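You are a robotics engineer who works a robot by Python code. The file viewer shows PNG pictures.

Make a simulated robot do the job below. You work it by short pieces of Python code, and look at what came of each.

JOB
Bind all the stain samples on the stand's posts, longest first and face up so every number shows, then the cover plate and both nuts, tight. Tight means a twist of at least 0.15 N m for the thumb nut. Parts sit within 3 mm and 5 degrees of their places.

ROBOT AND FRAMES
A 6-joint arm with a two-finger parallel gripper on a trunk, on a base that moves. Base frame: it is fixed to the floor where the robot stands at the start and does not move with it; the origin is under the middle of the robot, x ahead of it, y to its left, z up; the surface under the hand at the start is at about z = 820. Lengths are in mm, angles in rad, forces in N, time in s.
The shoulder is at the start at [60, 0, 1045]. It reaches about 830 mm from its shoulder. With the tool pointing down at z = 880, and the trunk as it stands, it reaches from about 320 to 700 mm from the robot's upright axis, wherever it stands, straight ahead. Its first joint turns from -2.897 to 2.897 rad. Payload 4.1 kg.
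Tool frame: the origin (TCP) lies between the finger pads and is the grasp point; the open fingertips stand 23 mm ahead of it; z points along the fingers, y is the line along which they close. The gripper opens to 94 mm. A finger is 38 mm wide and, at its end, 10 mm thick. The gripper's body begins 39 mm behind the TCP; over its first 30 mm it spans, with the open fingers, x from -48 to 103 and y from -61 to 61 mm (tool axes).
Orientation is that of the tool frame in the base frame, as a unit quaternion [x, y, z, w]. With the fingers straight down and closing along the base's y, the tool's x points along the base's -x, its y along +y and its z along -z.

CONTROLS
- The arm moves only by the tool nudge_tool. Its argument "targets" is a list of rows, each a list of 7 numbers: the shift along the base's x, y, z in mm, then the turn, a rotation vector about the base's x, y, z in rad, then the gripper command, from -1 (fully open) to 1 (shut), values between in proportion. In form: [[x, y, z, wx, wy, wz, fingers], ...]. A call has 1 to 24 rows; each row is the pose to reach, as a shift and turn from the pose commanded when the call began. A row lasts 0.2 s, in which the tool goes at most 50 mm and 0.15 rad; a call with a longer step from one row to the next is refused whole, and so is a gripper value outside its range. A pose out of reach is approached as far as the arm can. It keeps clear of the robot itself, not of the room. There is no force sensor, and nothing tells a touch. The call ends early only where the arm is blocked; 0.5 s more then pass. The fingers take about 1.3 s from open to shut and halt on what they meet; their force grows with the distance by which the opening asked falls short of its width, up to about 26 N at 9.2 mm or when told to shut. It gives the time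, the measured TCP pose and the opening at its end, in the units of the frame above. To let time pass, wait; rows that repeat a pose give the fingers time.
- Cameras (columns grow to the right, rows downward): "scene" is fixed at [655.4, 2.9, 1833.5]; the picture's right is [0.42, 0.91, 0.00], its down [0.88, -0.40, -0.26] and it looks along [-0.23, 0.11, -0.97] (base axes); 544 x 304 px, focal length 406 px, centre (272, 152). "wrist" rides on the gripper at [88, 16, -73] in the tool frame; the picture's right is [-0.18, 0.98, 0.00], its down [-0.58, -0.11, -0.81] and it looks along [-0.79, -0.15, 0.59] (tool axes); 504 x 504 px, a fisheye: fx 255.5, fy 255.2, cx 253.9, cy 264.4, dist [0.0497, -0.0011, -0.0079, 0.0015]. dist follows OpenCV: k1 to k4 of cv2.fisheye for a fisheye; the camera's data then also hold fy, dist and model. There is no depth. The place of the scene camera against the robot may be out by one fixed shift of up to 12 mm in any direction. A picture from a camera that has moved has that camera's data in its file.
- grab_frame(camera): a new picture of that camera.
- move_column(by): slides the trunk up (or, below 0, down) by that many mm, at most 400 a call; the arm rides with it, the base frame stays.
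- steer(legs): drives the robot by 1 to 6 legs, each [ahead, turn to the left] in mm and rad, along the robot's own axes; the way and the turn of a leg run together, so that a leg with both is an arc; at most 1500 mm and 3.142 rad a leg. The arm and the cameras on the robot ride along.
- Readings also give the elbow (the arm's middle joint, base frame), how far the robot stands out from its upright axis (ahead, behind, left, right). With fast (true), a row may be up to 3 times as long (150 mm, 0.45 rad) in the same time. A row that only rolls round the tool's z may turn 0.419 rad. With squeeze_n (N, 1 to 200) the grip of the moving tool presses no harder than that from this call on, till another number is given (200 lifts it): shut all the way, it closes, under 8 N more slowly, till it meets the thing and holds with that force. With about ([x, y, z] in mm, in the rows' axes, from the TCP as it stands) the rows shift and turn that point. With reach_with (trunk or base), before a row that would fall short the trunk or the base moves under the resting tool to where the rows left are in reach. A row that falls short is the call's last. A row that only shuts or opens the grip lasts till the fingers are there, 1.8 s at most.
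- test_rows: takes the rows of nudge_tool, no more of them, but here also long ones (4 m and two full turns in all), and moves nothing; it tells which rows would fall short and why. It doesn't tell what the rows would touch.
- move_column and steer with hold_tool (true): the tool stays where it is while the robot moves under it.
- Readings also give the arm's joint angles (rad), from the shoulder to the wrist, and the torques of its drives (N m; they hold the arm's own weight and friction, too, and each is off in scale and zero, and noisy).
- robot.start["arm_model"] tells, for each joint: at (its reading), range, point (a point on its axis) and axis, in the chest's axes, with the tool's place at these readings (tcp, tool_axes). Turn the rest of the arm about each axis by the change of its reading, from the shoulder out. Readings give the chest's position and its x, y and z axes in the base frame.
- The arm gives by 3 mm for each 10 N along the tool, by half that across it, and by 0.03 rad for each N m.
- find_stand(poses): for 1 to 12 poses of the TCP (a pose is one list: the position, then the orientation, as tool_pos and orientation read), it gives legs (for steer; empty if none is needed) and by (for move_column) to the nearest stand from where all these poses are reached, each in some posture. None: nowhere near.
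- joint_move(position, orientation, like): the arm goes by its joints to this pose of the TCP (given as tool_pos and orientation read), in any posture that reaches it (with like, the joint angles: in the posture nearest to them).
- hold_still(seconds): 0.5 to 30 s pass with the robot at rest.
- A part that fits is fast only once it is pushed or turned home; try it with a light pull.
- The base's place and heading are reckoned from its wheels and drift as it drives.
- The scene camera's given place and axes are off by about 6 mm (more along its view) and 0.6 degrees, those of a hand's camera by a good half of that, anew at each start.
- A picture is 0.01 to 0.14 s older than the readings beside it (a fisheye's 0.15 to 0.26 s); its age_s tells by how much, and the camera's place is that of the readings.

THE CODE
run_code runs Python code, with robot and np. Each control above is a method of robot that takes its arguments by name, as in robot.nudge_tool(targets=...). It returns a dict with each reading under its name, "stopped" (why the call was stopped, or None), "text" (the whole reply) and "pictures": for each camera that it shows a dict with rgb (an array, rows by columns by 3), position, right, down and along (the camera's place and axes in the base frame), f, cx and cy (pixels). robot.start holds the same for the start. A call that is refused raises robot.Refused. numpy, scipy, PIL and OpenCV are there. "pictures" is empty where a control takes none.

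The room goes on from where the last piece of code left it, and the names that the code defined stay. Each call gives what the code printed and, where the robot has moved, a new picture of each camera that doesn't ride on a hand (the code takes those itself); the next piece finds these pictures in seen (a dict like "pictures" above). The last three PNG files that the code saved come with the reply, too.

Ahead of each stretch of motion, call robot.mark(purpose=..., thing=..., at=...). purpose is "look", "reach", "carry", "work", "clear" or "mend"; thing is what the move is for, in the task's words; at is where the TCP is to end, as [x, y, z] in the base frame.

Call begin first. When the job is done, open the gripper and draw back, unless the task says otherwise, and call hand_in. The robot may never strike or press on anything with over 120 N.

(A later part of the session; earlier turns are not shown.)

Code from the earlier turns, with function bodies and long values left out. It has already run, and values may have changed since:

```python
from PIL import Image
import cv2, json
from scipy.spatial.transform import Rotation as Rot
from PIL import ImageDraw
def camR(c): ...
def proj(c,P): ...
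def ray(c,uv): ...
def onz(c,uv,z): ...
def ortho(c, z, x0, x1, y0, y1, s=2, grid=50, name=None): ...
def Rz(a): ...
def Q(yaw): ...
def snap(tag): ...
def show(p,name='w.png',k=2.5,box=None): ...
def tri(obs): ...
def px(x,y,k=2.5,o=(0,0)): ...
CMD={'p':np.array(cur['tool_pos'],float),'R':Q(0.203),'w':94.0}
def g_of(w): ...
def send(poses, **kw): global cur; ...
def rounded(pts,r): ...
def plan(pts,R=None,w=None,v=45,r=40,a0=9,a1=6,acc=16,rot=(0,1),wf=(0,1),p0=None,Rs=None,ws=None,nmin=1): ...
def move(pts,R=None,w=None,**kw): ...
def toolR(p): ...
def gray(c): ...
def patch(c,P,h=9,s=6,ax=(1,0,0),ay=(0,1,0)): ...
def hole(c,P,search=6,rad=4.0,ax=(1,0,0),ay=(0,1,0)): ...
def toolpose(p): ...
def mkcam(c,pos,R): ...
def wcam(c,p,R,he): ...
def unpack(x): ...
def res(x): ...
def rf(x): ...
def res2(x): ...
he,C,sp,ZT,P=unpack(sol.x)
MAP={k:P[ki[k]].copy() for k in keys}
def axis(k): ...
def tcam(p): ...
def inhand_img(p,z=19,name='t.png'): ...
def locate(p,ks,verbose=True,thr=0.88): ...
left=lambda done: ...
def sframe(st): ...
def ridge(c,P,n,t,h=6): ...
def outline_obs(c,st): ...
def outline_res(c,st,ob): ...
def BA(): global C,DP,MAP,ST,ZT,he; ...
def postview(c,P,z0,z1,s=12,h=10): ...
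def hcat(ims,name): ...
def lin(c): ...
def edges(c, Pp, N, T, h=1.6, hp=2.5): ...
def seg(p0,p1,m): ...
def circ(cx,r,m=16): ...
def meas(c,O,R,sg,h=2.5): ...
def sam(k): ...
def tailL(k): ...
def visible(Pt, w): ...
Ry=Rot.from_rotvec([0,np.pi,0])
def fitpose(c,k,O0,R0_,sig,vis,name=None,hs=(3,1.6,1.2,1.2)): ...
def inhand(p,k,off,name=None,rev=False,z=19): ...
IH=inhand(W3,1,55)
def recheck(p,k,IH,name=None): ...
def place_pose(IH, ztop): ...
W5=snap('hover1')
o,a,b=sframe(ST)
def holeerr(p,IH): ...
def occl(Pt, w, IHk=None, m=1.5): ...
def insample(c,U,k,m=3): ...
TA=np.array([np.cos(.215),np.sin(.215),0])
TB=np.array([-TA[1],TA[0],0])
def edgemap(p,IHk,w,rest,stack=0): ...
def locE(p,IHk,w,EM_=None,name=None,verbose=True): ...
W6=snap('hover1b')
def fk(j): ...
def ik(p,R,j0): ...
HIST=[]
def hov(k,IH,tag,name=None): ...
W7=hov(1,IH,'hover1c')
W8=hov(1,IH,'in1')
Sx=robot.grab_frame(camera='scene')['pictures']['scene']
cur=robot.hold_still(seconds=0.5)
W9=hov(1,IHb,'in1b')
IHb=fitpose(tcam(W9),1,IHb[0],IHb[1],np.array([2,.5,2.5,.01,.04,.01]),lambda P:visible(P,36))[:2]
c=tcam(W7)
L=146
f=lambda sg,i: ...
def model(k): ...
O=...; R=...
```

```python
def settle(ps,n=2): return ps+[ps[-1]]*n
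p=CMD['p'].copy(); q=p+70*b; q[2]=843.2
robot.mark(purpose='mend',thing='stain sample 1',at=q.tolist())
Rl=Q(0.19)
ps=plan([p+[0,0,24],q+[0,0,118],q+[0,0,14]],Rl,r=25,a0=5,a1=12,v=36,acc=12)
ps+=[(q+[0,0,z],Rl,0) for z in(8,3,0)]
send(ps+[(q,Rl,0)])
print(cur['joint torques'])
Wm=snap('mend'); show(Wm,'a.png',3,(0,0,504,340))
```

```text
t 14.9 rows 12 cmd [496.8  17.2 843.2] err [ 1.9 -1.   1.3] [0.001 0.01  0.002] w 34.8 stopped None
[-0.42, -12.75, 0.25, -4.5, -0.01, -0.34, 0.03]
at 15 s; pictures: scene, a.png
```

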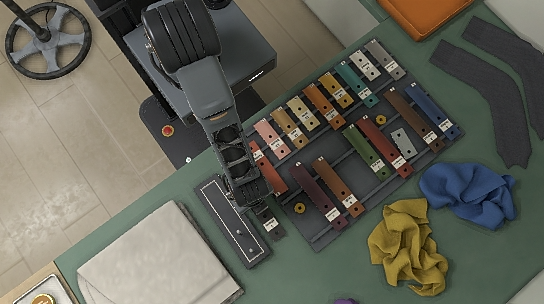

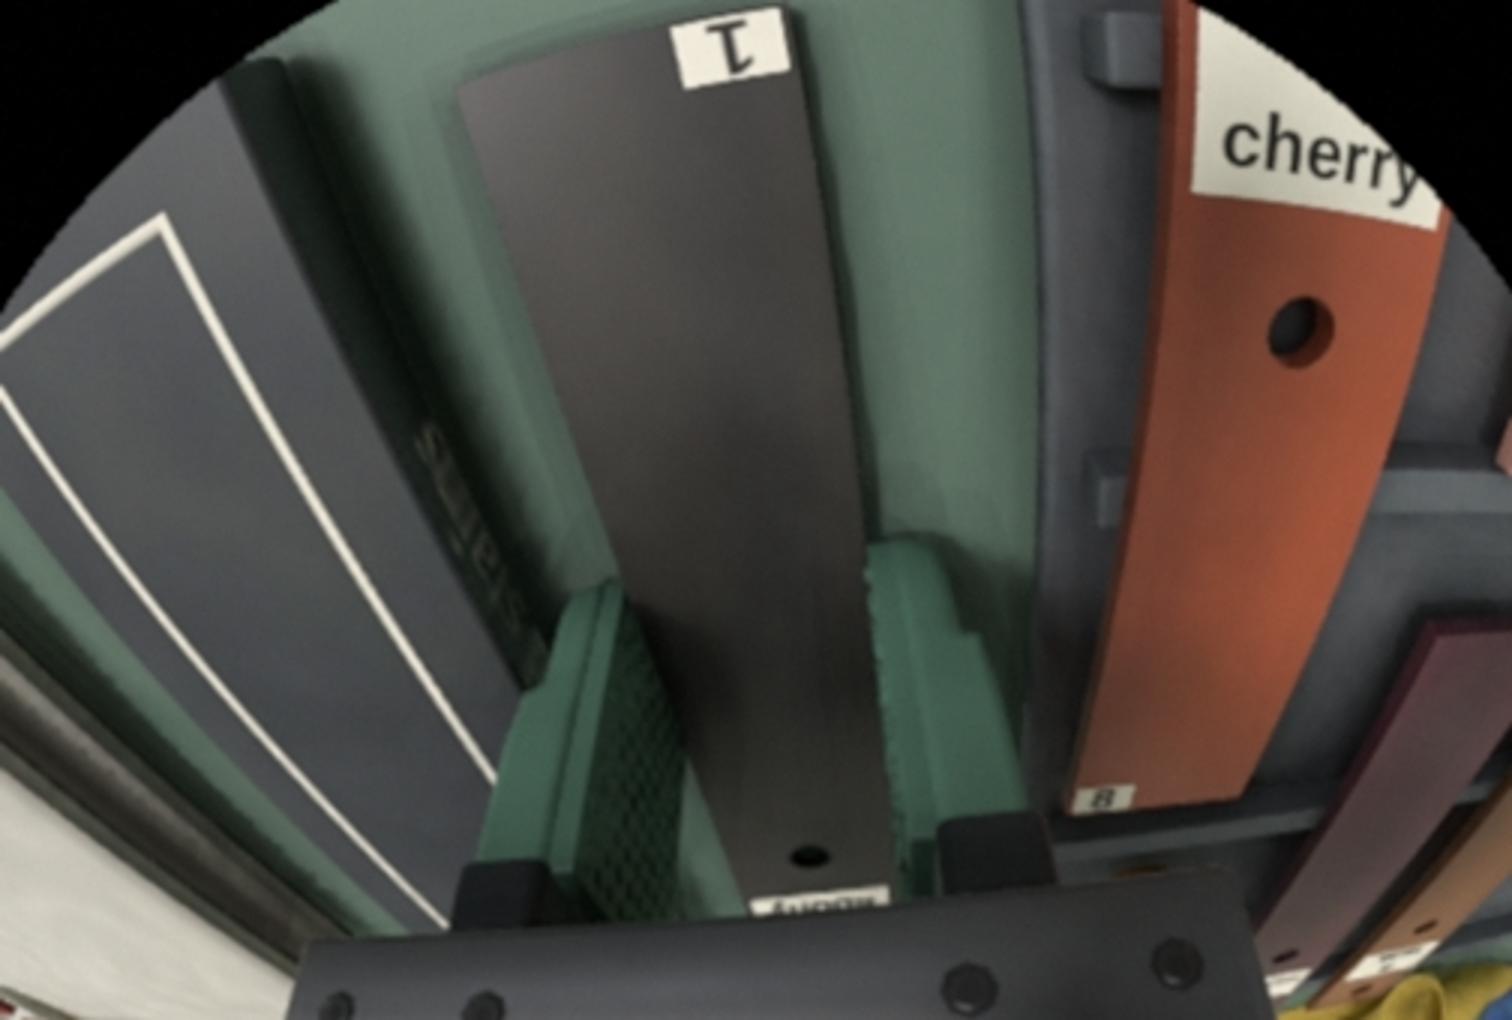

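```python
def multi(p,k,off=54.5,pits=(0,-0.03,-0.06,-0.09),name=None,z=18.7):
    best=None
    for pit in pits:
        R_=Rot.from_rotvec([0,pit,0])*Ry
        O,R,n,e,sd=fitpose(tcam(p),k,np.array([-off,0.2,z+off*pit]),R_,np.array([1,.3,1.5,.005,.02,.003]),lambda P:visible(P,36),hs=(1.5,1.2,1.2))
        if best is None or e<best[2]: best=(O,R,e)
    O,R,e=best; print('multi',O.round(2),(R*Ry.inv()).as_rotvec().round(4),round(e,3)); return O,R
O,R=multi(Wm,1); tail=O+R.apply([-146,0,-4]); print('tail underside in tool',tail)
p0,R_=toolpose(Wm); print(p0,p0+R_.apply(tail))
locate(Wm,left([1])); print(Wm['pa'],Wm['pa']+Wm['Ra'].apply(tail))
```

```text
multi [-54.72  -0.23  15.83] [ 0.003  -0.0498  0.007 ] 0.138
tail underside in tool [90.89954637  0.7690881  27.08898004]
[497.89590958  16.65332443 843.7630438 ] [408.21655584   0.13230614 817.65171802]
locate mend 1 pts rms 0.01 px d [ 0.6745 -0.3186 -0.0998 -0.     -0.0001 -0.0004] act-cmd [ 1.77 -0.9   0.46] [0.0012 0.0111 0.0012]
[498.57044383  16.33471815 843.66323613] [408.88624762  -0.15265169 817.54727448]
at 15 s; pictures: none, as the robot has not moved
```

```python
q=CMD['p'].copy(); q2=q+[0,0,-3.0]-0.8*a
send([(q,Rl,41),(q2,Rl,41),(q2,Rl,41),(q2,Rl,0)])
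print(cur['joint torques'])
Wm2=snap('regrip'); show(Wm2,'a.png',3,(0,0,504,340)); IH=multi(Wm2,1,55.5,(0,-0.01,0.01))
```

```text
t 16.8 rows 4 cmd [496.   17.1 840.2] err [ 1.3 -1.3  3.1] [0.    0.    0.004] w 34.8 stopped None
[-0.09, -11.06, 0.42, -3.88, -0.12, 0.22, 0.05]
multi [-55.09   0.19  19.1 ] [-0.0077  0.0002  0.0006] 0.126
at 17 s; pictures: scene, a.png
```

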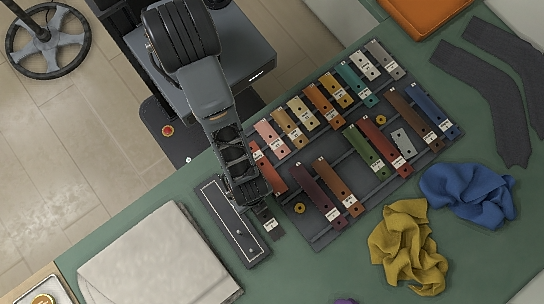

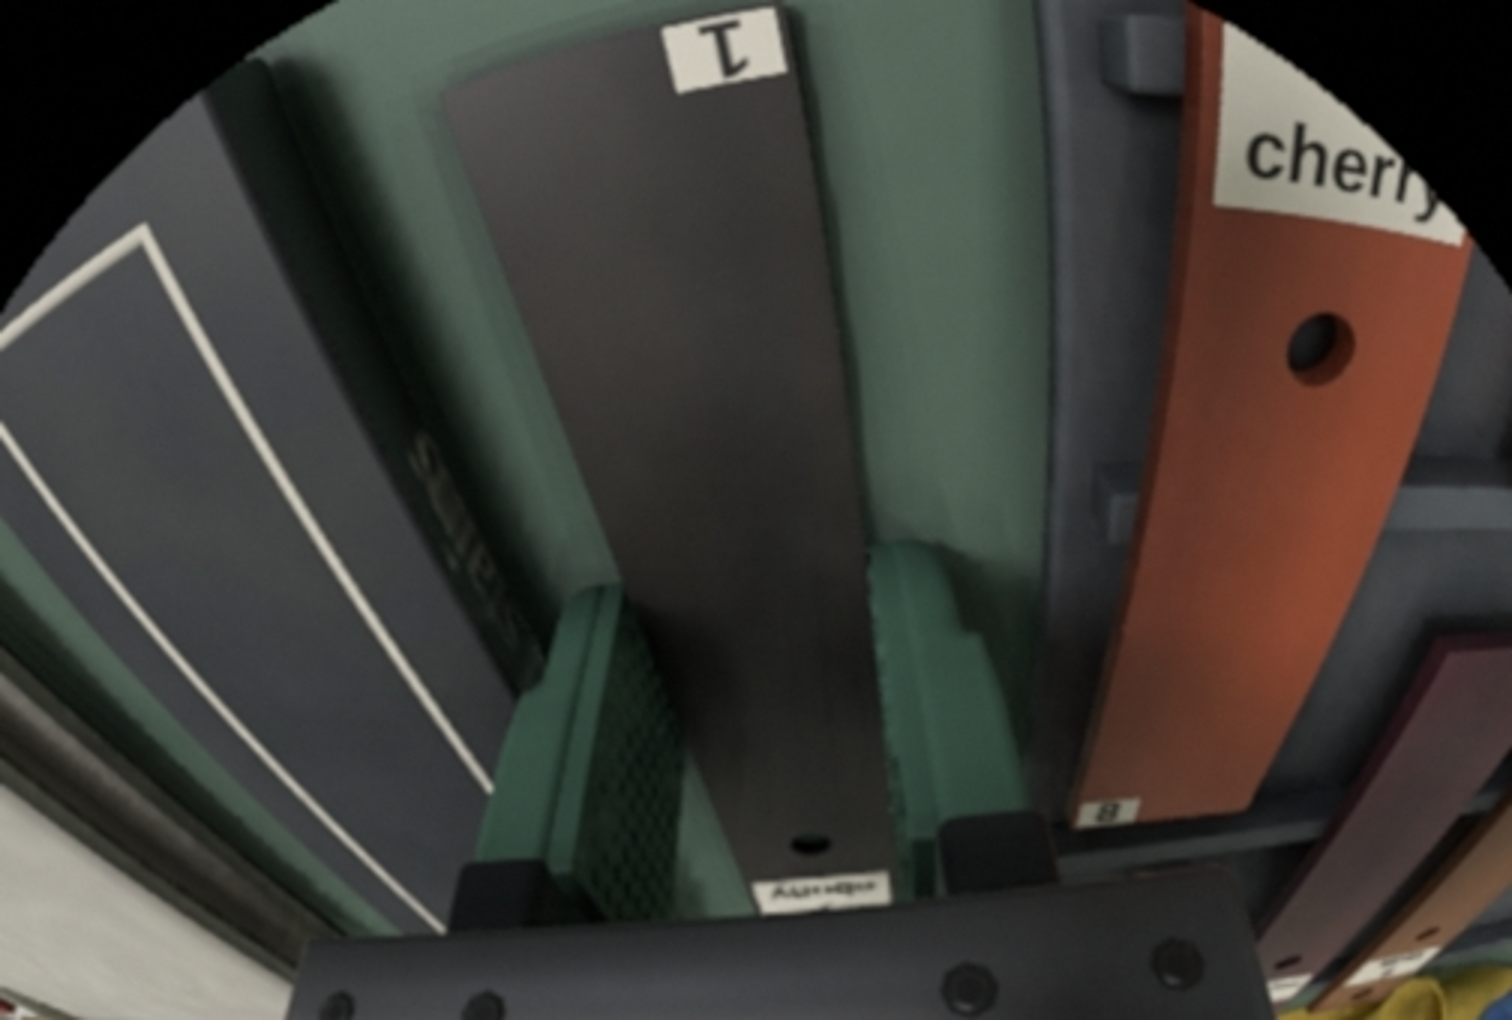

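```python
def still(t=0.5):
    global cur
    cur=robot.hold_still(seconds=t)
def hov(k,IH,tag,name=None):
    still(); p=snap(tag); p['cp']=CMD['p'].copy(); p['cR']=CMD['R']; locE(p,(IH,k),36,name=name); e=holeerr(p,IH); print('holes',e.tolist(),'j',cur['joint angles'],'tq',cur['joint torques']); p['e']=e; HIST.append(p); return p
Rh=HIST[-1]['cR']; ph=np.array([510.2,-52.2,948.5])-0.3*a
robot.mark(purpose='carry',thing='stain sample 1',at=ph.tolist())
p=CMD['p'].copy()
move([(p[0],p[1],972),ph+[0,0,23],ph],Rh,r=[36,18],a0=8,a1=3,acc=11,v=40)
W10=hov(1,IH,'hover1d'); IH2=recheck(W10,1,IH); print(holeerr(W10,IH2))
t=locate(dict(W10),left([1])); print(holeerr(t,IH))
```

```text
t 19.1 rows 9 cmd [509.9 -52.3 948.5] err [ 0.1  0.6 -0.5] [-0.001  0.005  0.002] w 34.8 stopped None
locE 3229 med 0.22 px d [ 0.3586 -0.5626 -1.2278 -0.0024 -0.0023  0.0014] act-cmd [ 0.61  0.06 -1.82] [-0.0028  0.0017  0.0026]
holes [[-1.1, 1.97, 927.26], [-1.1, 1.89, 926.97]] j [0.374, 0.33, 0.0, 1.993, -0.005, 0.824, -0.351] tq [-0.74, -13.01, 0.36, -6.81, 0.07, 0.08, 0.04]
recheck [-0.    0.04  0.01] [-0.0019  0.0013  0.    ] res 0.11
[[ -1.1    2.01 927.26]
 [ -1.1    1.93 926.89]]
locate hover1d 5 pts rms 0.03 px d [ 0.1162 -0.5444 -0.9005 -0.0021  0.     -0.0005] act-cmd [ 0.37  0.07 -1.49] [-0.0024  0.004   0.0006]
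[[ -1.38   1.94 927.47]
 [ -1.38   1.76 927.06]]
at 20 s; pictures: scene
```

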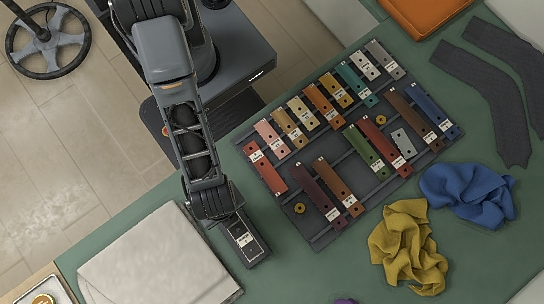

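```python
def nudge(da,db,dz=0,dyaw=0,n=1):
    p0=CMD['p'].copy(); R_=CMD['R']; d=da*a+db*b+np.array([0,0,dz])
    send([(p0+d*(i+1)/n,Rz(dyaw*(i+1)/n)*R_,CMD['w']) for i in range(n)])
nudge(1.15,-1.9,0.4)
W11=hov(1,IH,'hover1e')
for p in(W10,W11): print(p['j'],ik(p['pa'],p['Ra'],p['j']).round(4),ik(p['cp'],p['cR'],p['j']).round(4))
```

```text
t 20.0 rows 1 cmd [511.4 -53.9 948.9] err [-0.3 -0.4 -0.7] [-0.001  0.005  0.002] w 34.8 stopped None
locE 3277 med 0.17 px d [ 0.5618  0.1515 -0.5966 -0.0027 -0.0019  0.0012] act-cmd [ 0.68  0.02 -1.35] [-0.0029  0.0021  0.0021]
holes [[0.1, -0.0, 928.11], [0.1, -0.11, 927.8]] j [0.377, 0.333, 0.0, 1.986, -0.005, 0.829, -0.354] tq [-0.69, -13.16, 0.39, -7.05, 0.08, 0.07, 0.08]
[0.374, 0.33, 0.0, 1.993, -0.005, 0.824, -0.351] [ 0.371   0.3318  0.      1.995  -0.0076  0.8189 -0.3461] [ 0.3727  0.3261  0.      1.9967 -0.0035  0.8217 -0.3481]
[0.377, 0.333, 0.0, 1.986, -0.005, 0.829, -0.354] [ 0.3744  0.3349  0.      1.987  -0.0079  0.8241 -0.3488] [ 0.3761  0.3299  0.      1.9896 -0.0035  0.825  -0.3516]
at 21 s; pictures: scene
```

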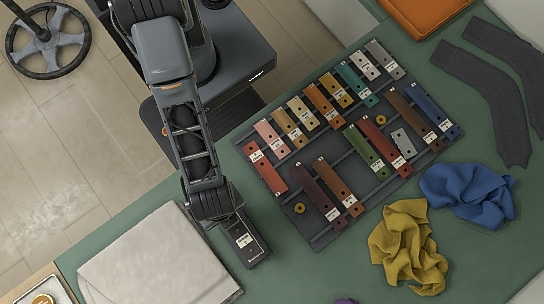

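```python
nudge(0,0,-6,n=3)
W12=hov(1,IH,'in1c'); recheck(W12,1,IH); show(W12,'b.png',14,(235,255,305,310))
```

```text
t 21.4 rows 3 cmd [511.4 -53.9 942.9] err [-0.8 -0.7  1.2] [-0.001  0.005  0.002] w 34.8 stopped None
locE 3145 med 0.24 px d [ 1.2709 -0.1854 -1.1082 -0.0029 -0.0016  0.0008] act-cmd [ 0.68 -0.86 -0.57] [-0.0035  0.0026  0.0021]
holes [[-0.07, -0.87, 922.86], [-0.07, -0.97, 922.51]] j [0.379, 0.344, 0.0, 1.988, -0.005, 0.815, -0.356] tq [-0.83, -13.3, 0.31, -7.16, 0.07, 0.05, 0.09]
recheck [ 0.04  0.17 -0.19] [-0.0028  0.006   0.0011] res 0.13
at 22 s; pictures: scene, b.png
```

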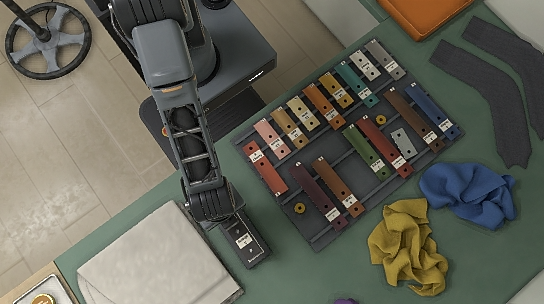

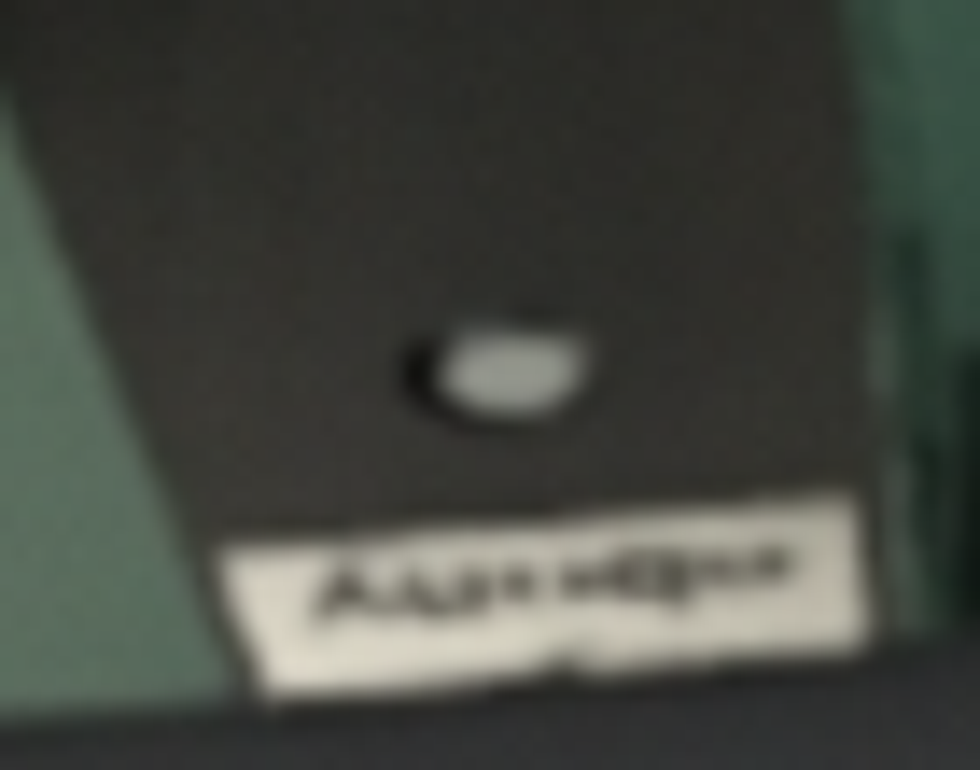

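```python
def down(dz,da=0,db=0,v=12,a0=3,a1=3,acc=4,dyaw=0):
    p0=CMD['p'].copy(); ps=plan([p0+[0,0,-dz]],v=v,a0=a0,a1=a1,acc=acc); d=da*a+db*b; R_=CMD['R']
    return [(p+d,Rz(dyaw)*R_,w) for p,R,w in ps]
send(down(30,0.1,0.85,v=8))
W13=hov(1,IH,'in1d','a.png'); IHc=multi(W13,1,55.1,(0,-0.015,-0.03,0.01),z=19.1); print(holeerr(W13,IHc))
```

```text
t 23.4 rows 6 cmd [511.3 -53.1 912.9] err [2.1 0.3 0.7] [-0.001  0.005  0.002] w 34.8 stopped None
locE 2177 med 0.50 px d [-0.1795 -0.7058  0.4771 -0.0071  0.0036  0.0002] act-cmd [ 1.5  -0.16  1.59] [-0.0081  0.0075  0.0021]
holes [[0.86, 0.43, 894.7], [0.85, 0.33, 894.07]] j [0.375, 0.407, 0.0, 2.004, -0.005, 0.738, -0.353] tq [-0.55, -13.75, 0.31, -6.58, 0.1, 0.03, 0.04]
multi [-54.96   0.27  18.5 ] [-0.0165  0.0008  0.0029] 0.129
[[  0.74   0.52 895.3 ]
 [  0.73   0.3  894.64]]
at 24 s; pictures: scene, a.png
```

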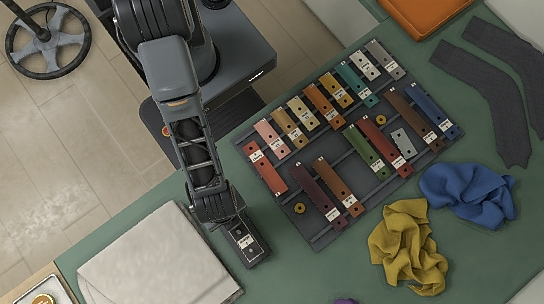

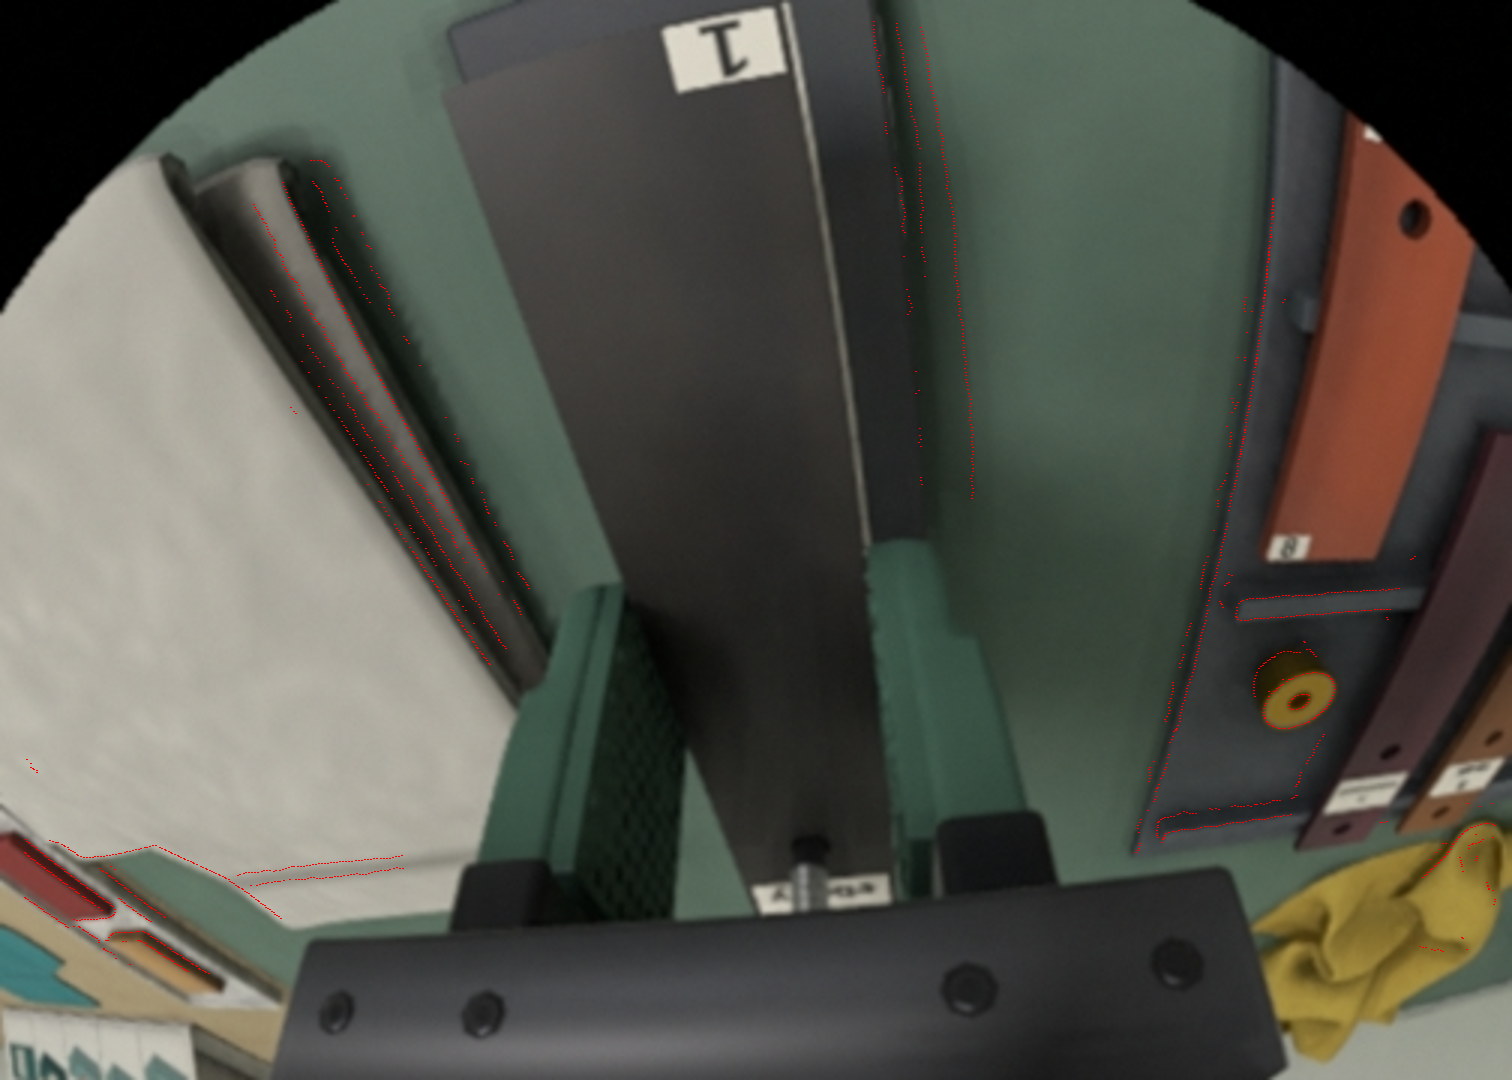

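```python
robot.mark(purpose='carry',thing='stain sample 1',at=[511,-53,859.3])
send(down(CMD['p'][2]-859.3,-0.2,0,v=11))
still(); W14=snap('down1'); print(cur['tool_pos'],cur['joint torques']); IHc=multi(W14,1,55.1,(0,-0.015,-0.03,0.01),z=19.1); show(W14,'a.png',3,(0,0,504,340))
```

```text
t 25.8 rows 8 cmd [511.1 -53.1 859.3] err [ 1.  -1.1  0. ] [-0.001  0.005  0.002] w 34.8 stopped None
[512.1, -54.1, 859.2] [-0.55, -14.24, 0.36, -5.7, 0.06, 0.15, 0.04]
multi [-55.06   0.23  18.58] [-0.0019 -0.0101  0.0004] 0.095
at 26 s; pictures: scene, a.png
```

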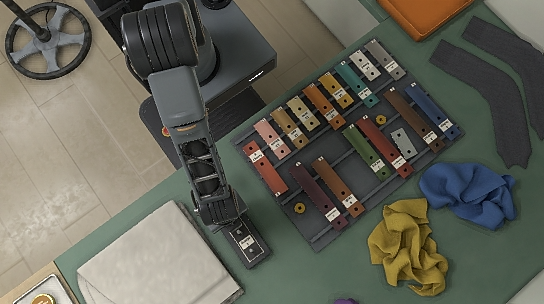

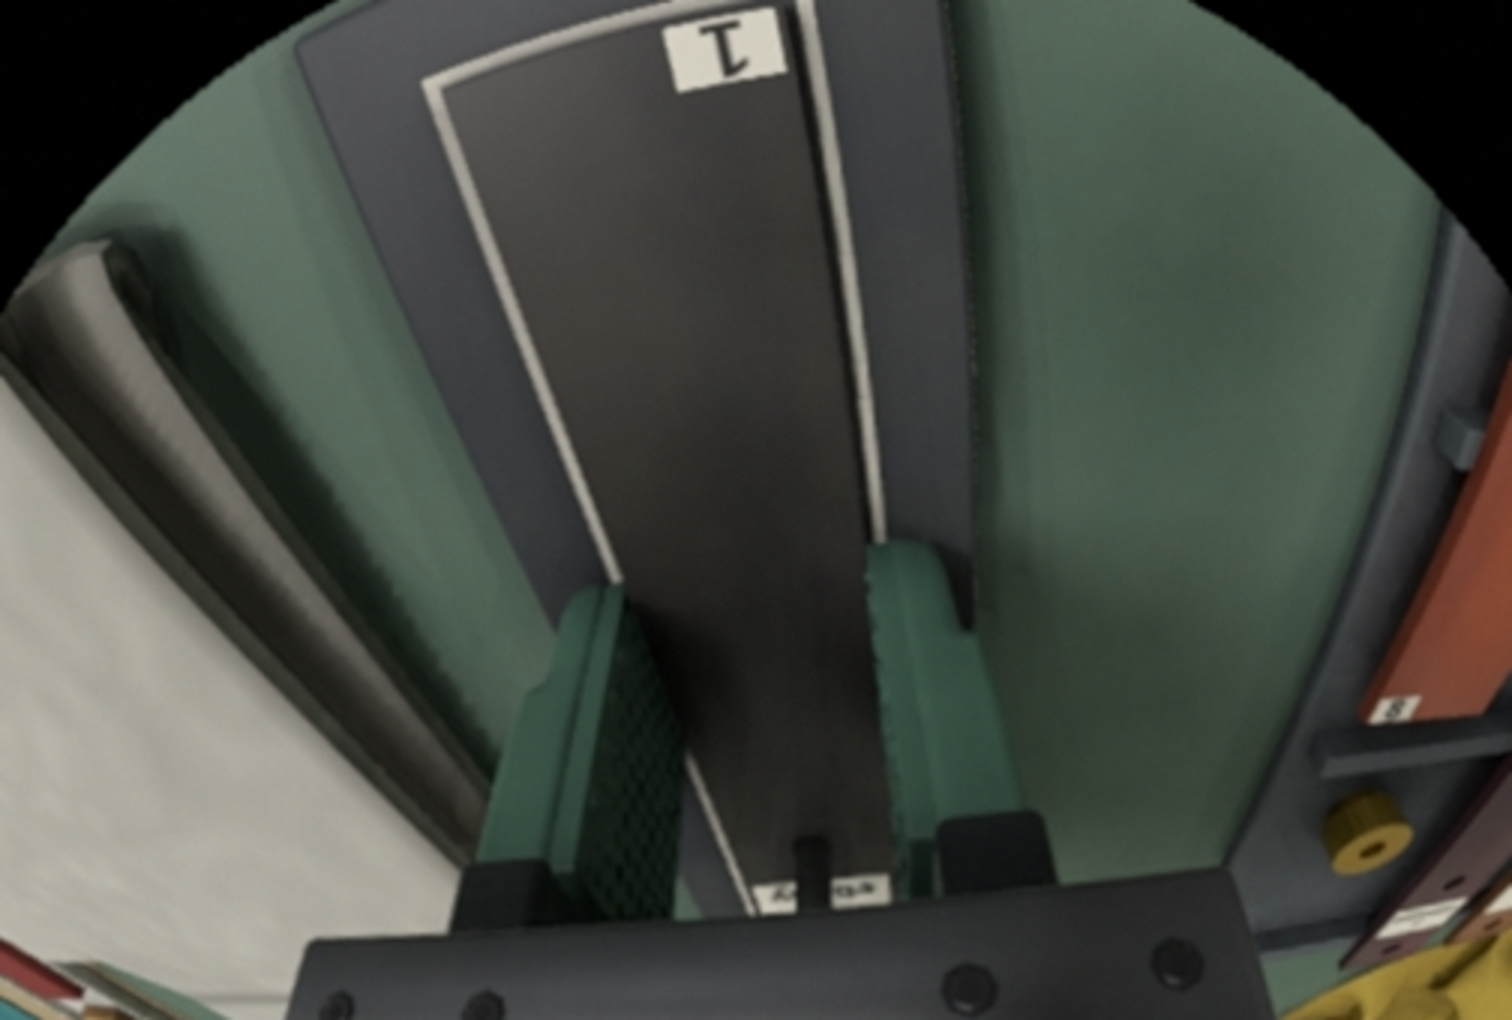

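```python
def tray_img(c,z,u0,u1,v0,v1,s,name,grid=20):
    U,V=np.meshgrid(np.arange(u0,u1,1/s),np.arange(v0,v1,1/s),indexing='ij')
    uv=proj(c,U[...,None]*TA+V[...,None]*TB+[0,0,z]).astype(np.float32)
    im=cv2.remap(np.ascontiguousarray(c['rgb']),uv[...,0],uv[...,1],cv2.INTER_CUBIC); im=(255*(im/255.)**0.7).astype(np.uint8)
    I=Image.fromarray(im); d=ImageDraw.Draw(I,'RGBA')
    for x in np.arange(np.ceil(u0/grid)*grid,u1,grid): d.line([(0,(x-u0)*s),(I.width,(x-u0)*s)],fill=(0,255,255,50)); d.text((2,(x-u0)*s),'%g'%x,fill=(255,255,0,255))
    for y in np.arange(np.ceil(v0/grid)*grid,v1,grid): d.line([((y-v0)*s,0),((y-v0)*s,I.height)],fill=(0,255,255,50)); d.text(((y-v0)*s+2,2),'%g'%y,fill=(255,255,0,255))
    I.save(name)
tray_img(C['W1'],834,320,700,-60,470,3,'a.png'); tray_img(C['S'],834,320,700,-60,470,3,'b.png')
for k in range(2,18):
    O,R=sam(k); t=O+R.apply([-tailL(k),0,0]); print(k,'hole u %.1f v %.1f z %.1f'%(O@TA,O@TB,O[2]),'tail u %.1f v %.1f'%(t@TA,t@TB),'yaw %.4f'%np.arctan2(axis(k)[1],axis(k)[0]))
for k in('nA','nB'): O=MAP[(k,0)]; print(k,O,O@TA,O@TB)
```

```text
2 hole u 618.8 v 366.2 z 837.9 tail u 480.8 v 364.9 yaw 0.2241
3 hole u 617.9 v 41.5 z 838.0 tail u 487.9 v 41.9 yaw 0.2119
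4 hole u 618.3 v 257.9 z 838.0 tail u 496.3 v 258.1 yaw 0.2131
5 hole u 618.8 v 420.6 z 838.0 tail u 504.8 v 420.5 yaw 0.2160
6 hole u 617.9 v 95.4 z 837.9 tail u 511.9 v 95.8 yaw 0.2115
7 hole u 591.9 v 211.9 z 834.7 tail u 494.3 v 212.2 yaw 0.2118
8 hole u 436.8 v -19.2 z 838.0 tail u 526.7 v -23.1 yaw -2.9698
9 hole u 424.3 v 312.3 z 838.0 tail u 342.3 v 312.2 yaw 0.2153
10 hole u 416.2 v 204.1 z 837.9 tail u 342.2 v 204.3 yaw 0.2119
11 hole u 408.5 v 420.9 z 838.0 tail u 342.5 v 421.1 yaw 0.2133
12 hole u 400.0 v 95.9 z 838.0 tail u 342.0 v 96.0 yaw 0.2136
13 hole u 392.0 v 41.8 z 837.9 tail u 342.0 v 41.9 yaw 0.2119
14 hole u 384.2 v 258.2 z 837.9 tail u 342.2 v 258.2 yaw 0.2148
15 hole u 378.5 v 148.7 z 837.9 tail u 344.5 v 148.7 yaw 0.2135
16 hole u 368.3 v 366.6 z 837.9 tail u 342.3 v 366.6 yaw 0.2125
17 hole u 589.6 v 310.4 z 829.9 tail u 575.8 v 313.1 yaw 0.0224
nA [454.85560808 403.88095977 839.34802527] 530.5501559747636 297.53988953716026
nB [571.18513529 112.0243017  839.07216112] 581.9344905764455 -12.415781360027214
at 26 s; pictures: a.png, b.png
```

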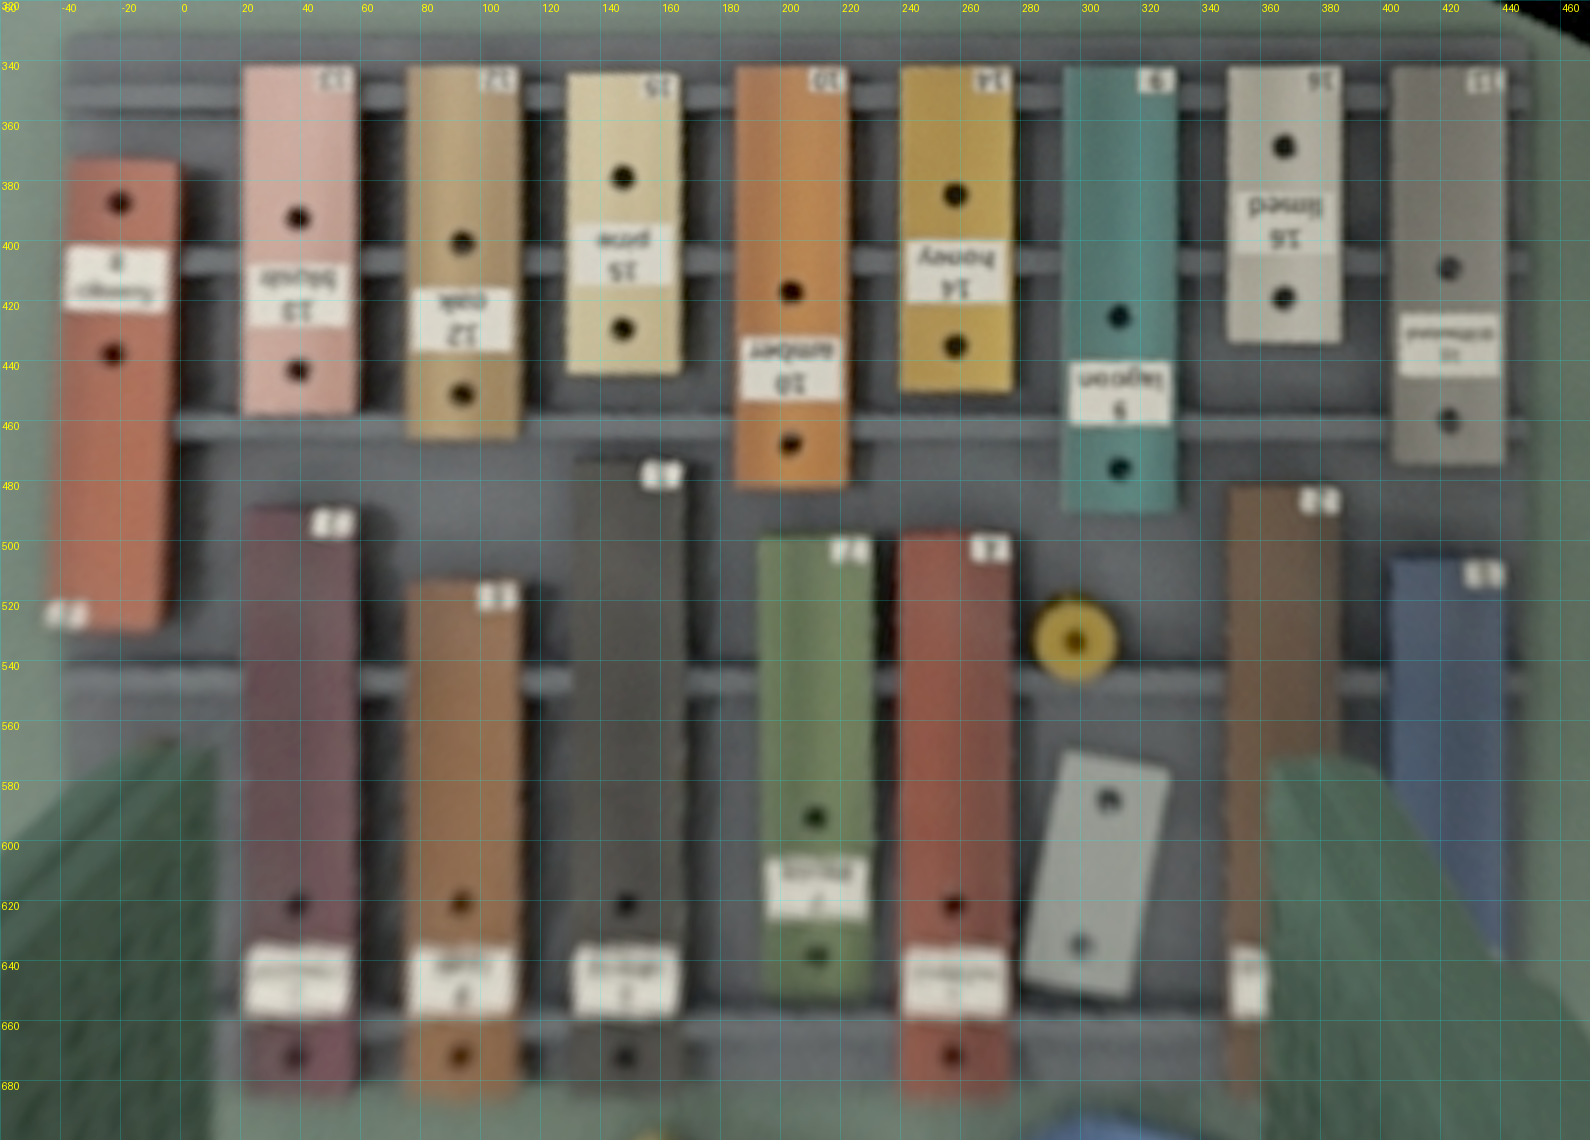

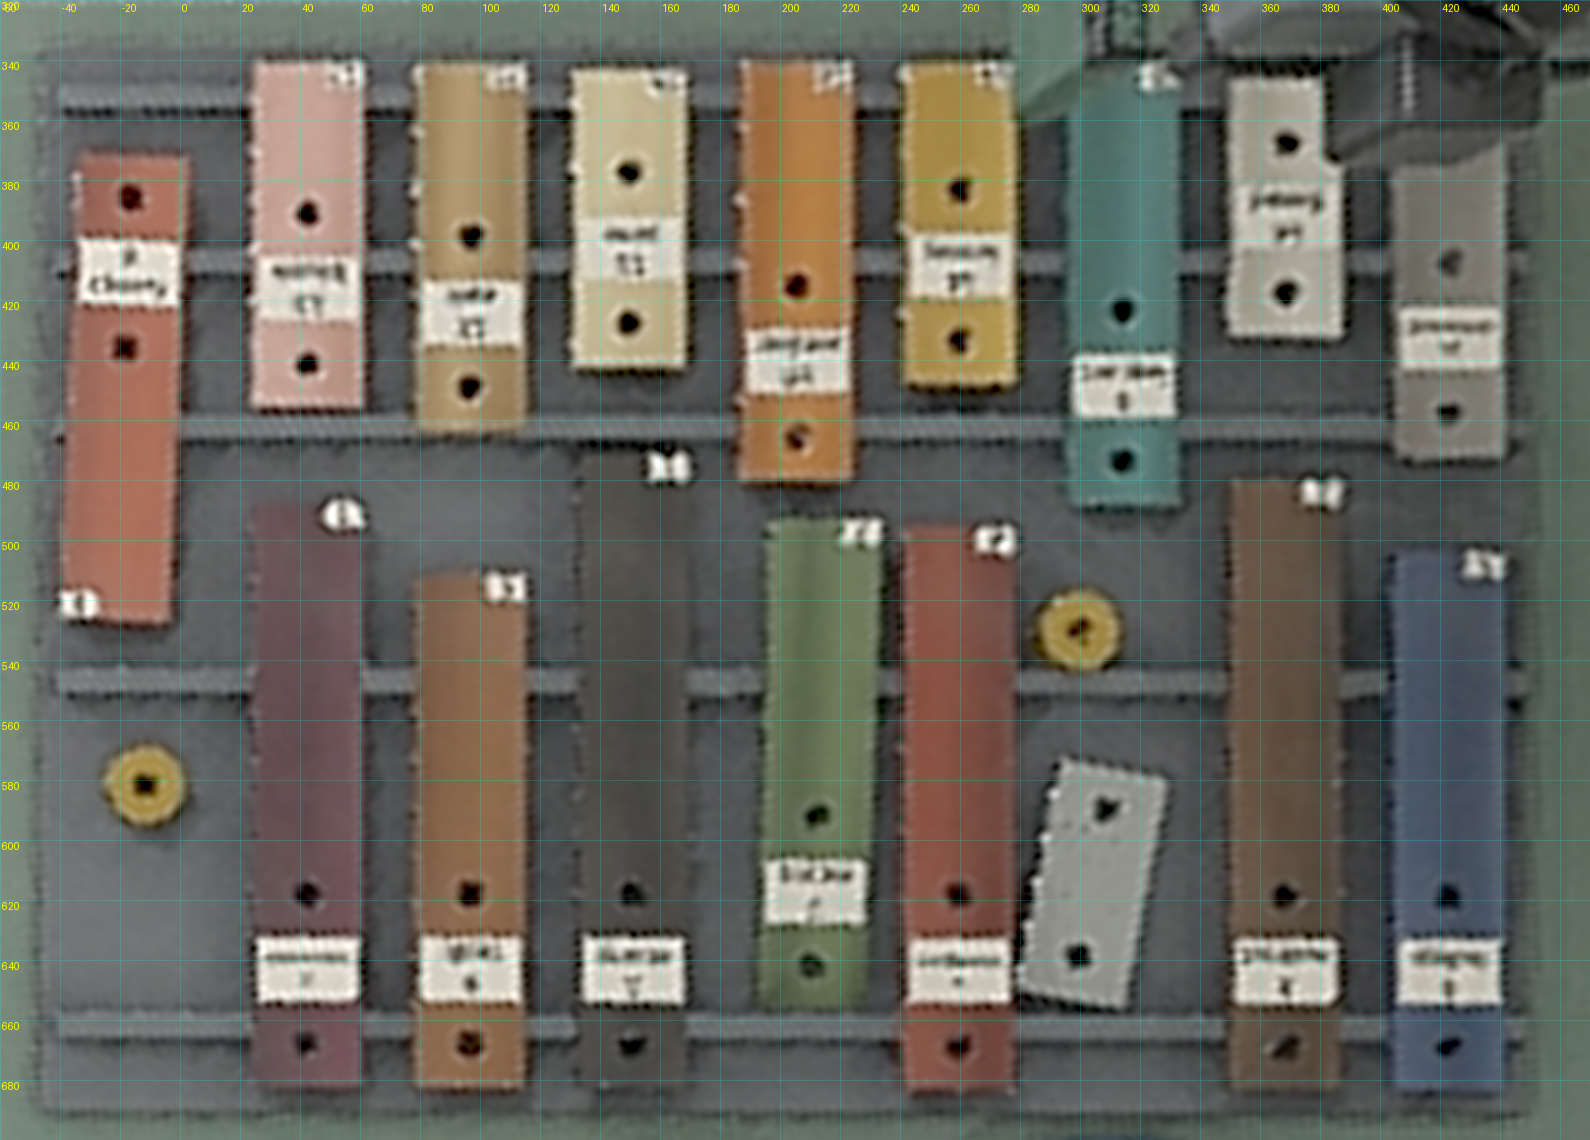

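```python
OFF={k:55.5 for k in range(1,8)}
def grip_pose(k,off,lift=0,rev=False):
    O,R=sam(k); Rt=R*Ry.inv()
    if rev: Rt=R*Rz(np.pi)*Ry.inv()
    if k not in(7,): 
        x=Rt.apply([-1,0,0]); Rt=Q(np.arctan2(x[1],x[0]))
    return O+R.apply([-off,0,18.8+lift]),Rt
def release_and_reach(k,off,w=44,rev=False,lift=15,back=14,zc=915,prev=None):
    p=CMD['p'].copy(); pg,Rg=grip_pose(k,off,lift,rev)
    robot.mark(purpose='clear',thing='stain sample %d'%(prev or k-1),at=(p+[0,0,30]).tolist())
    send([(p,CMD['R'],w)])
    robot.mark(purpose='reach',thing='stain sample %d'%k if k<17 else 'cover plate',at=pg.tolist())
    p1=p-back*a; p1[2]=zc; p2=pg.copy(); p2[2]=max(pg[2]+40,zc-5)
    move([p1,p2,pg],Rg,w,r=[30,34],a0=10,a1=5,acc=17,v=48,rot=(.15,.85))
def look(k,off,rev=False,lift=15,name='a.png'):
    still(); p=snap('pre%d'%k); R_=Ry if not rev else Rz(np.pi)*Ry
    p0,Rt=toolpose(p); O,R=sam(k); Ot=Rt.inv().apply(O-p0); Rr=Rt.inv()*R
    best=None
    for dx,dy in((0,0),(1.5,0),(-1.5,0),(0,1.5),(0,-1.5)):
        r=fitpose(tcam(p),k,Ot+[dx,dy,0],Rr,np.array([2,2,1.5,.004,.004,.008]),lambda P:visible(P,CMD['w']+2),None,hs=(2.5,1.5,1.2,1.2))
        if best is None or r[3]/r[2]<best[3]/best[2]: best=r
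    O,R,n,e,sd=fitpose(tcam(p),k,best[0],best[1],np.array([2,2,1.5,.004,.004,.008]),lambda P:visible(P,CMD['w']+2),name,hs=(1.2,))
    print('seen',k,O.round(2),(R*R_.inv()).as_rotvec().round(4),'n',n,'res %.2f'%e,'expected',Ot.round(1),(Rr*R_.inv()).as_rotvec().round(4))
    return O,R,R_
release_and_reach(2,55.5); LK=look(2,55.5)
```

```text
t 27.1 rows 1 cmd [511.1 -53.1 859.3] err [ 1.  -1.  -0.1] [-0.001  0.005  0.002] w 44.1 stopped None
t 30.9 rows 16 cmd [472.4 477.4 871.7] err [-0.3  1.1 -1.1] [-0.006 -0.001 -0.002] w 44.1 stopped None
seen 2 [-55.31  -0.43  31.78] [-0.0087 -0.0017  0.007 ] n 127 res 0.19 expected [-55.5  -0.7  32.7] [-0.0048 -0.0002 -0.0034]
at 31 s; pictures: scene, a.png
```

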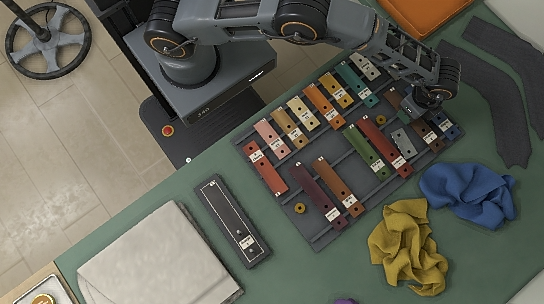

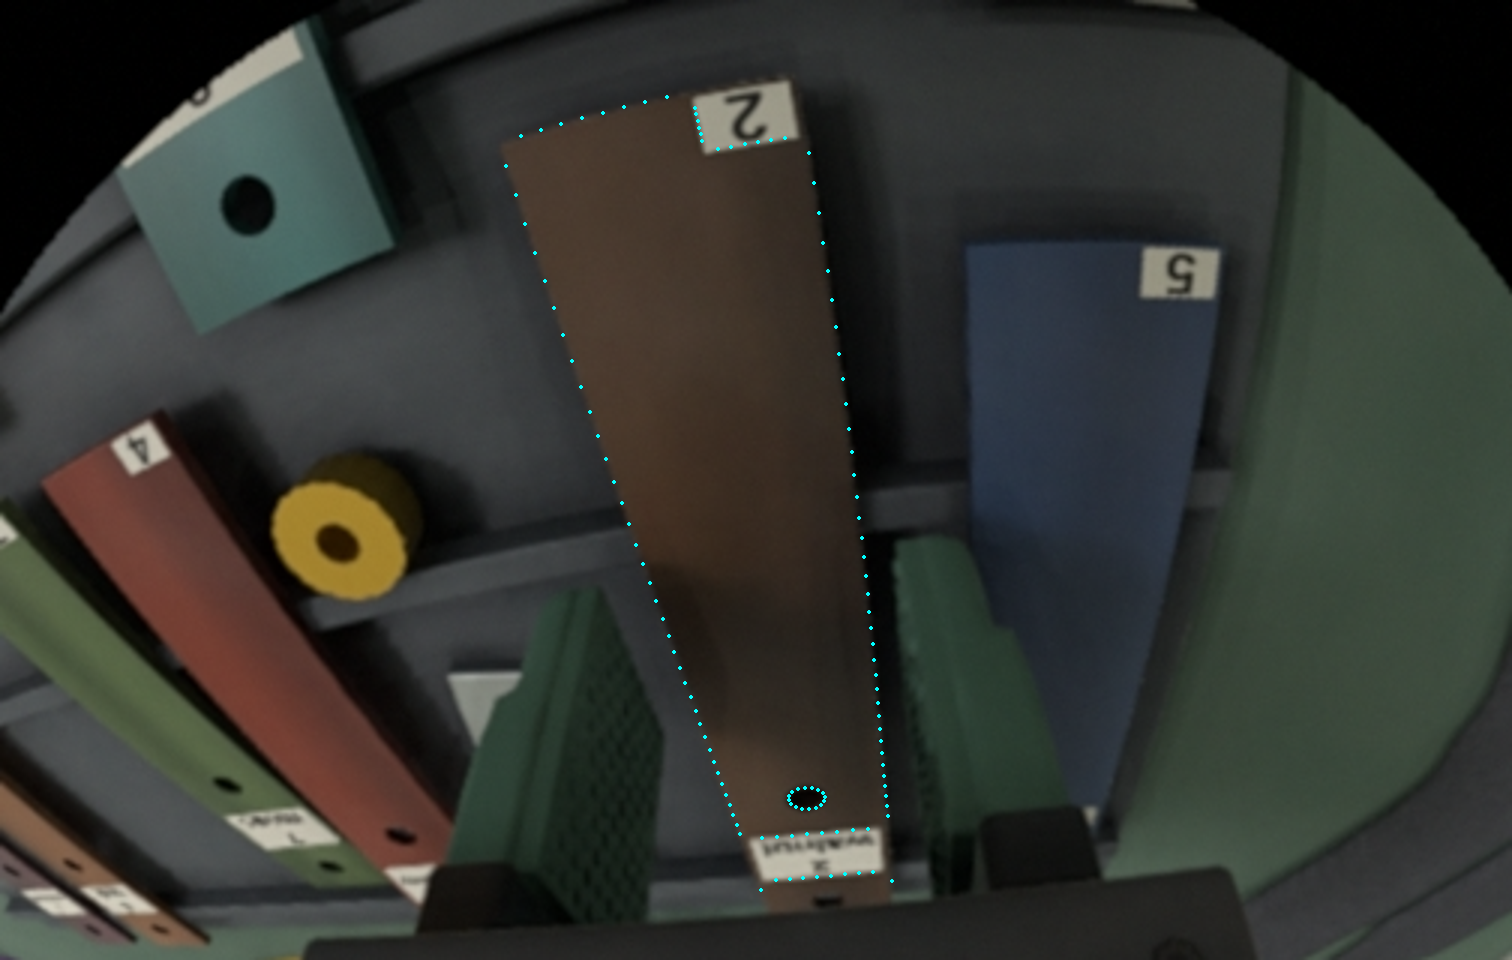

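```python
def grip(k,LK,off,oz=18.7,rev=False,close=0,ysh=0):
    O,R,R_=LK; rv=(R*R_.inv()).as_rotvec(); rv[0]=0; rv[1]*=0.8; dR=Rot.from_rotvec(rv)
    Od=np.array([off if rev else -off,0.2+ysh,oz]); dp=O-dR.apply(Od)
    pg=CMD['p']+CMD['R'].apply(dp); Rg=CMD['R']*dR; p0=CMD['p'].copy(); h=p0[2]-pg[2]
    robot.mark(purpose='reach',thing='stain sample %d'%k if k<17 else 'cover plate',at=pg.tolist())
    ps=[(pg+[0,0,h*f],Rg,CMD['w']) for f in(0.62,0.2,0)]
    send(ps+[(pg,Rg,close)])
def held(k,off,rev=False,name=None,oz=18.8):
    p=snap('grip%d'%k); R_=Ry if not rev else Rz(np.pi)*Ry; best=None
    for dx,dz in((0,0),(1,0),(-1,0),(0,1),(0,-1)):
        r=fitpose(tcam(p),k,np.array([(off if rev else -off)+dx,0.2,oz+dz]),R_,np.array([2,.3,1.5,.004,.008,.002]),lambda P:visible(P,36),None,hs=(2,1.2,1.2))
        if best is None or r[3]/r[2]<best[3]/best[2]: best=r
    O,R,n,e,sd=best; print('held',k,O.round(2),(R*R_.inv()).as_rotvec().round(4),'n',n,'res %.2f'%e)
    if name: fitpose(tcam(p),k,O,R,np.array([2,.3,1.5,.004,.008,.002]),lambda P:visible(P,36),name,hs=(1.2,))
    return O,R
FF={'p':np.array([0.7,-1.2,-0.5]),'R':np.array([0,0.002,0.002])}
def carry(k,IH,ztop=930.5,**kw):
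    pt,Rt=place_pose(IH,ztop); pt=pt-FF['p']; Rt=Rot.from_rotvec(-FF['R'])*Rt; p=CMD['p'].copy()
    robot.mark(purpose='carry',thing='stain sample %d'%k if k<17 else 'cover plate',at=pt.tolist())
    move([(p[0],p[1],pt[2]+14),pt+[0,0,20],pt],Rt,r=[70,18],a0=8,a1=3,acc=13,v=48,rot=(.12,.85))
grip(2,LK,55.5); assert 33.5<cur['gripper_width']<36
IH=held(2,55.5)
carry(2,IH); P_=hov(2,IH,'h2','a.png'); IH2=recheck(P_,2,IH); print(holeerr(P_,IH2))
```

```text
t 33.2 rows 4 cmd [472.2 477.2 858.5] err [ 0.1 -0.4 -0. ] [ 0.002 -0.002  0.005] w 34.6 stopped None
held 2 [-55.33   0.17  19.48] [-0.003   0.0056  0.0015] n 83 res 0.16
t 37.0 rows 17 cmd [510.8 -53.  950.2] err [ 1.1 -3.5  2.9] [-0.002  0.001  0.003] w 34.6 stopped None
locE 3315 med 0.14 px d [ 0.673  -0.1506 -1.6622 -0.0014 -0.0003  0.0007] act-cmd [ 2.13 -3.52  0.65] [-0.004   0.0021  0.0026]
holes [[0.97, -2.59, 931.6], [0.97, -2.56, 931.56]] j [0.384, 0.325, 0.0, 1.984, 0.0, 0.827, -0.368] tq [-0.89, -12.65, 0.62, -7.08, 0.06, 0.07, 0.09]
recheck [-0.04  0.16  0.08] [-0.0299  0.0033 -0.0009] res 0.16
[[  1.    -2.42 931.52]
 [  1.    -2.34 931.31]]
at 38 s; pictures: scene, a.png
```

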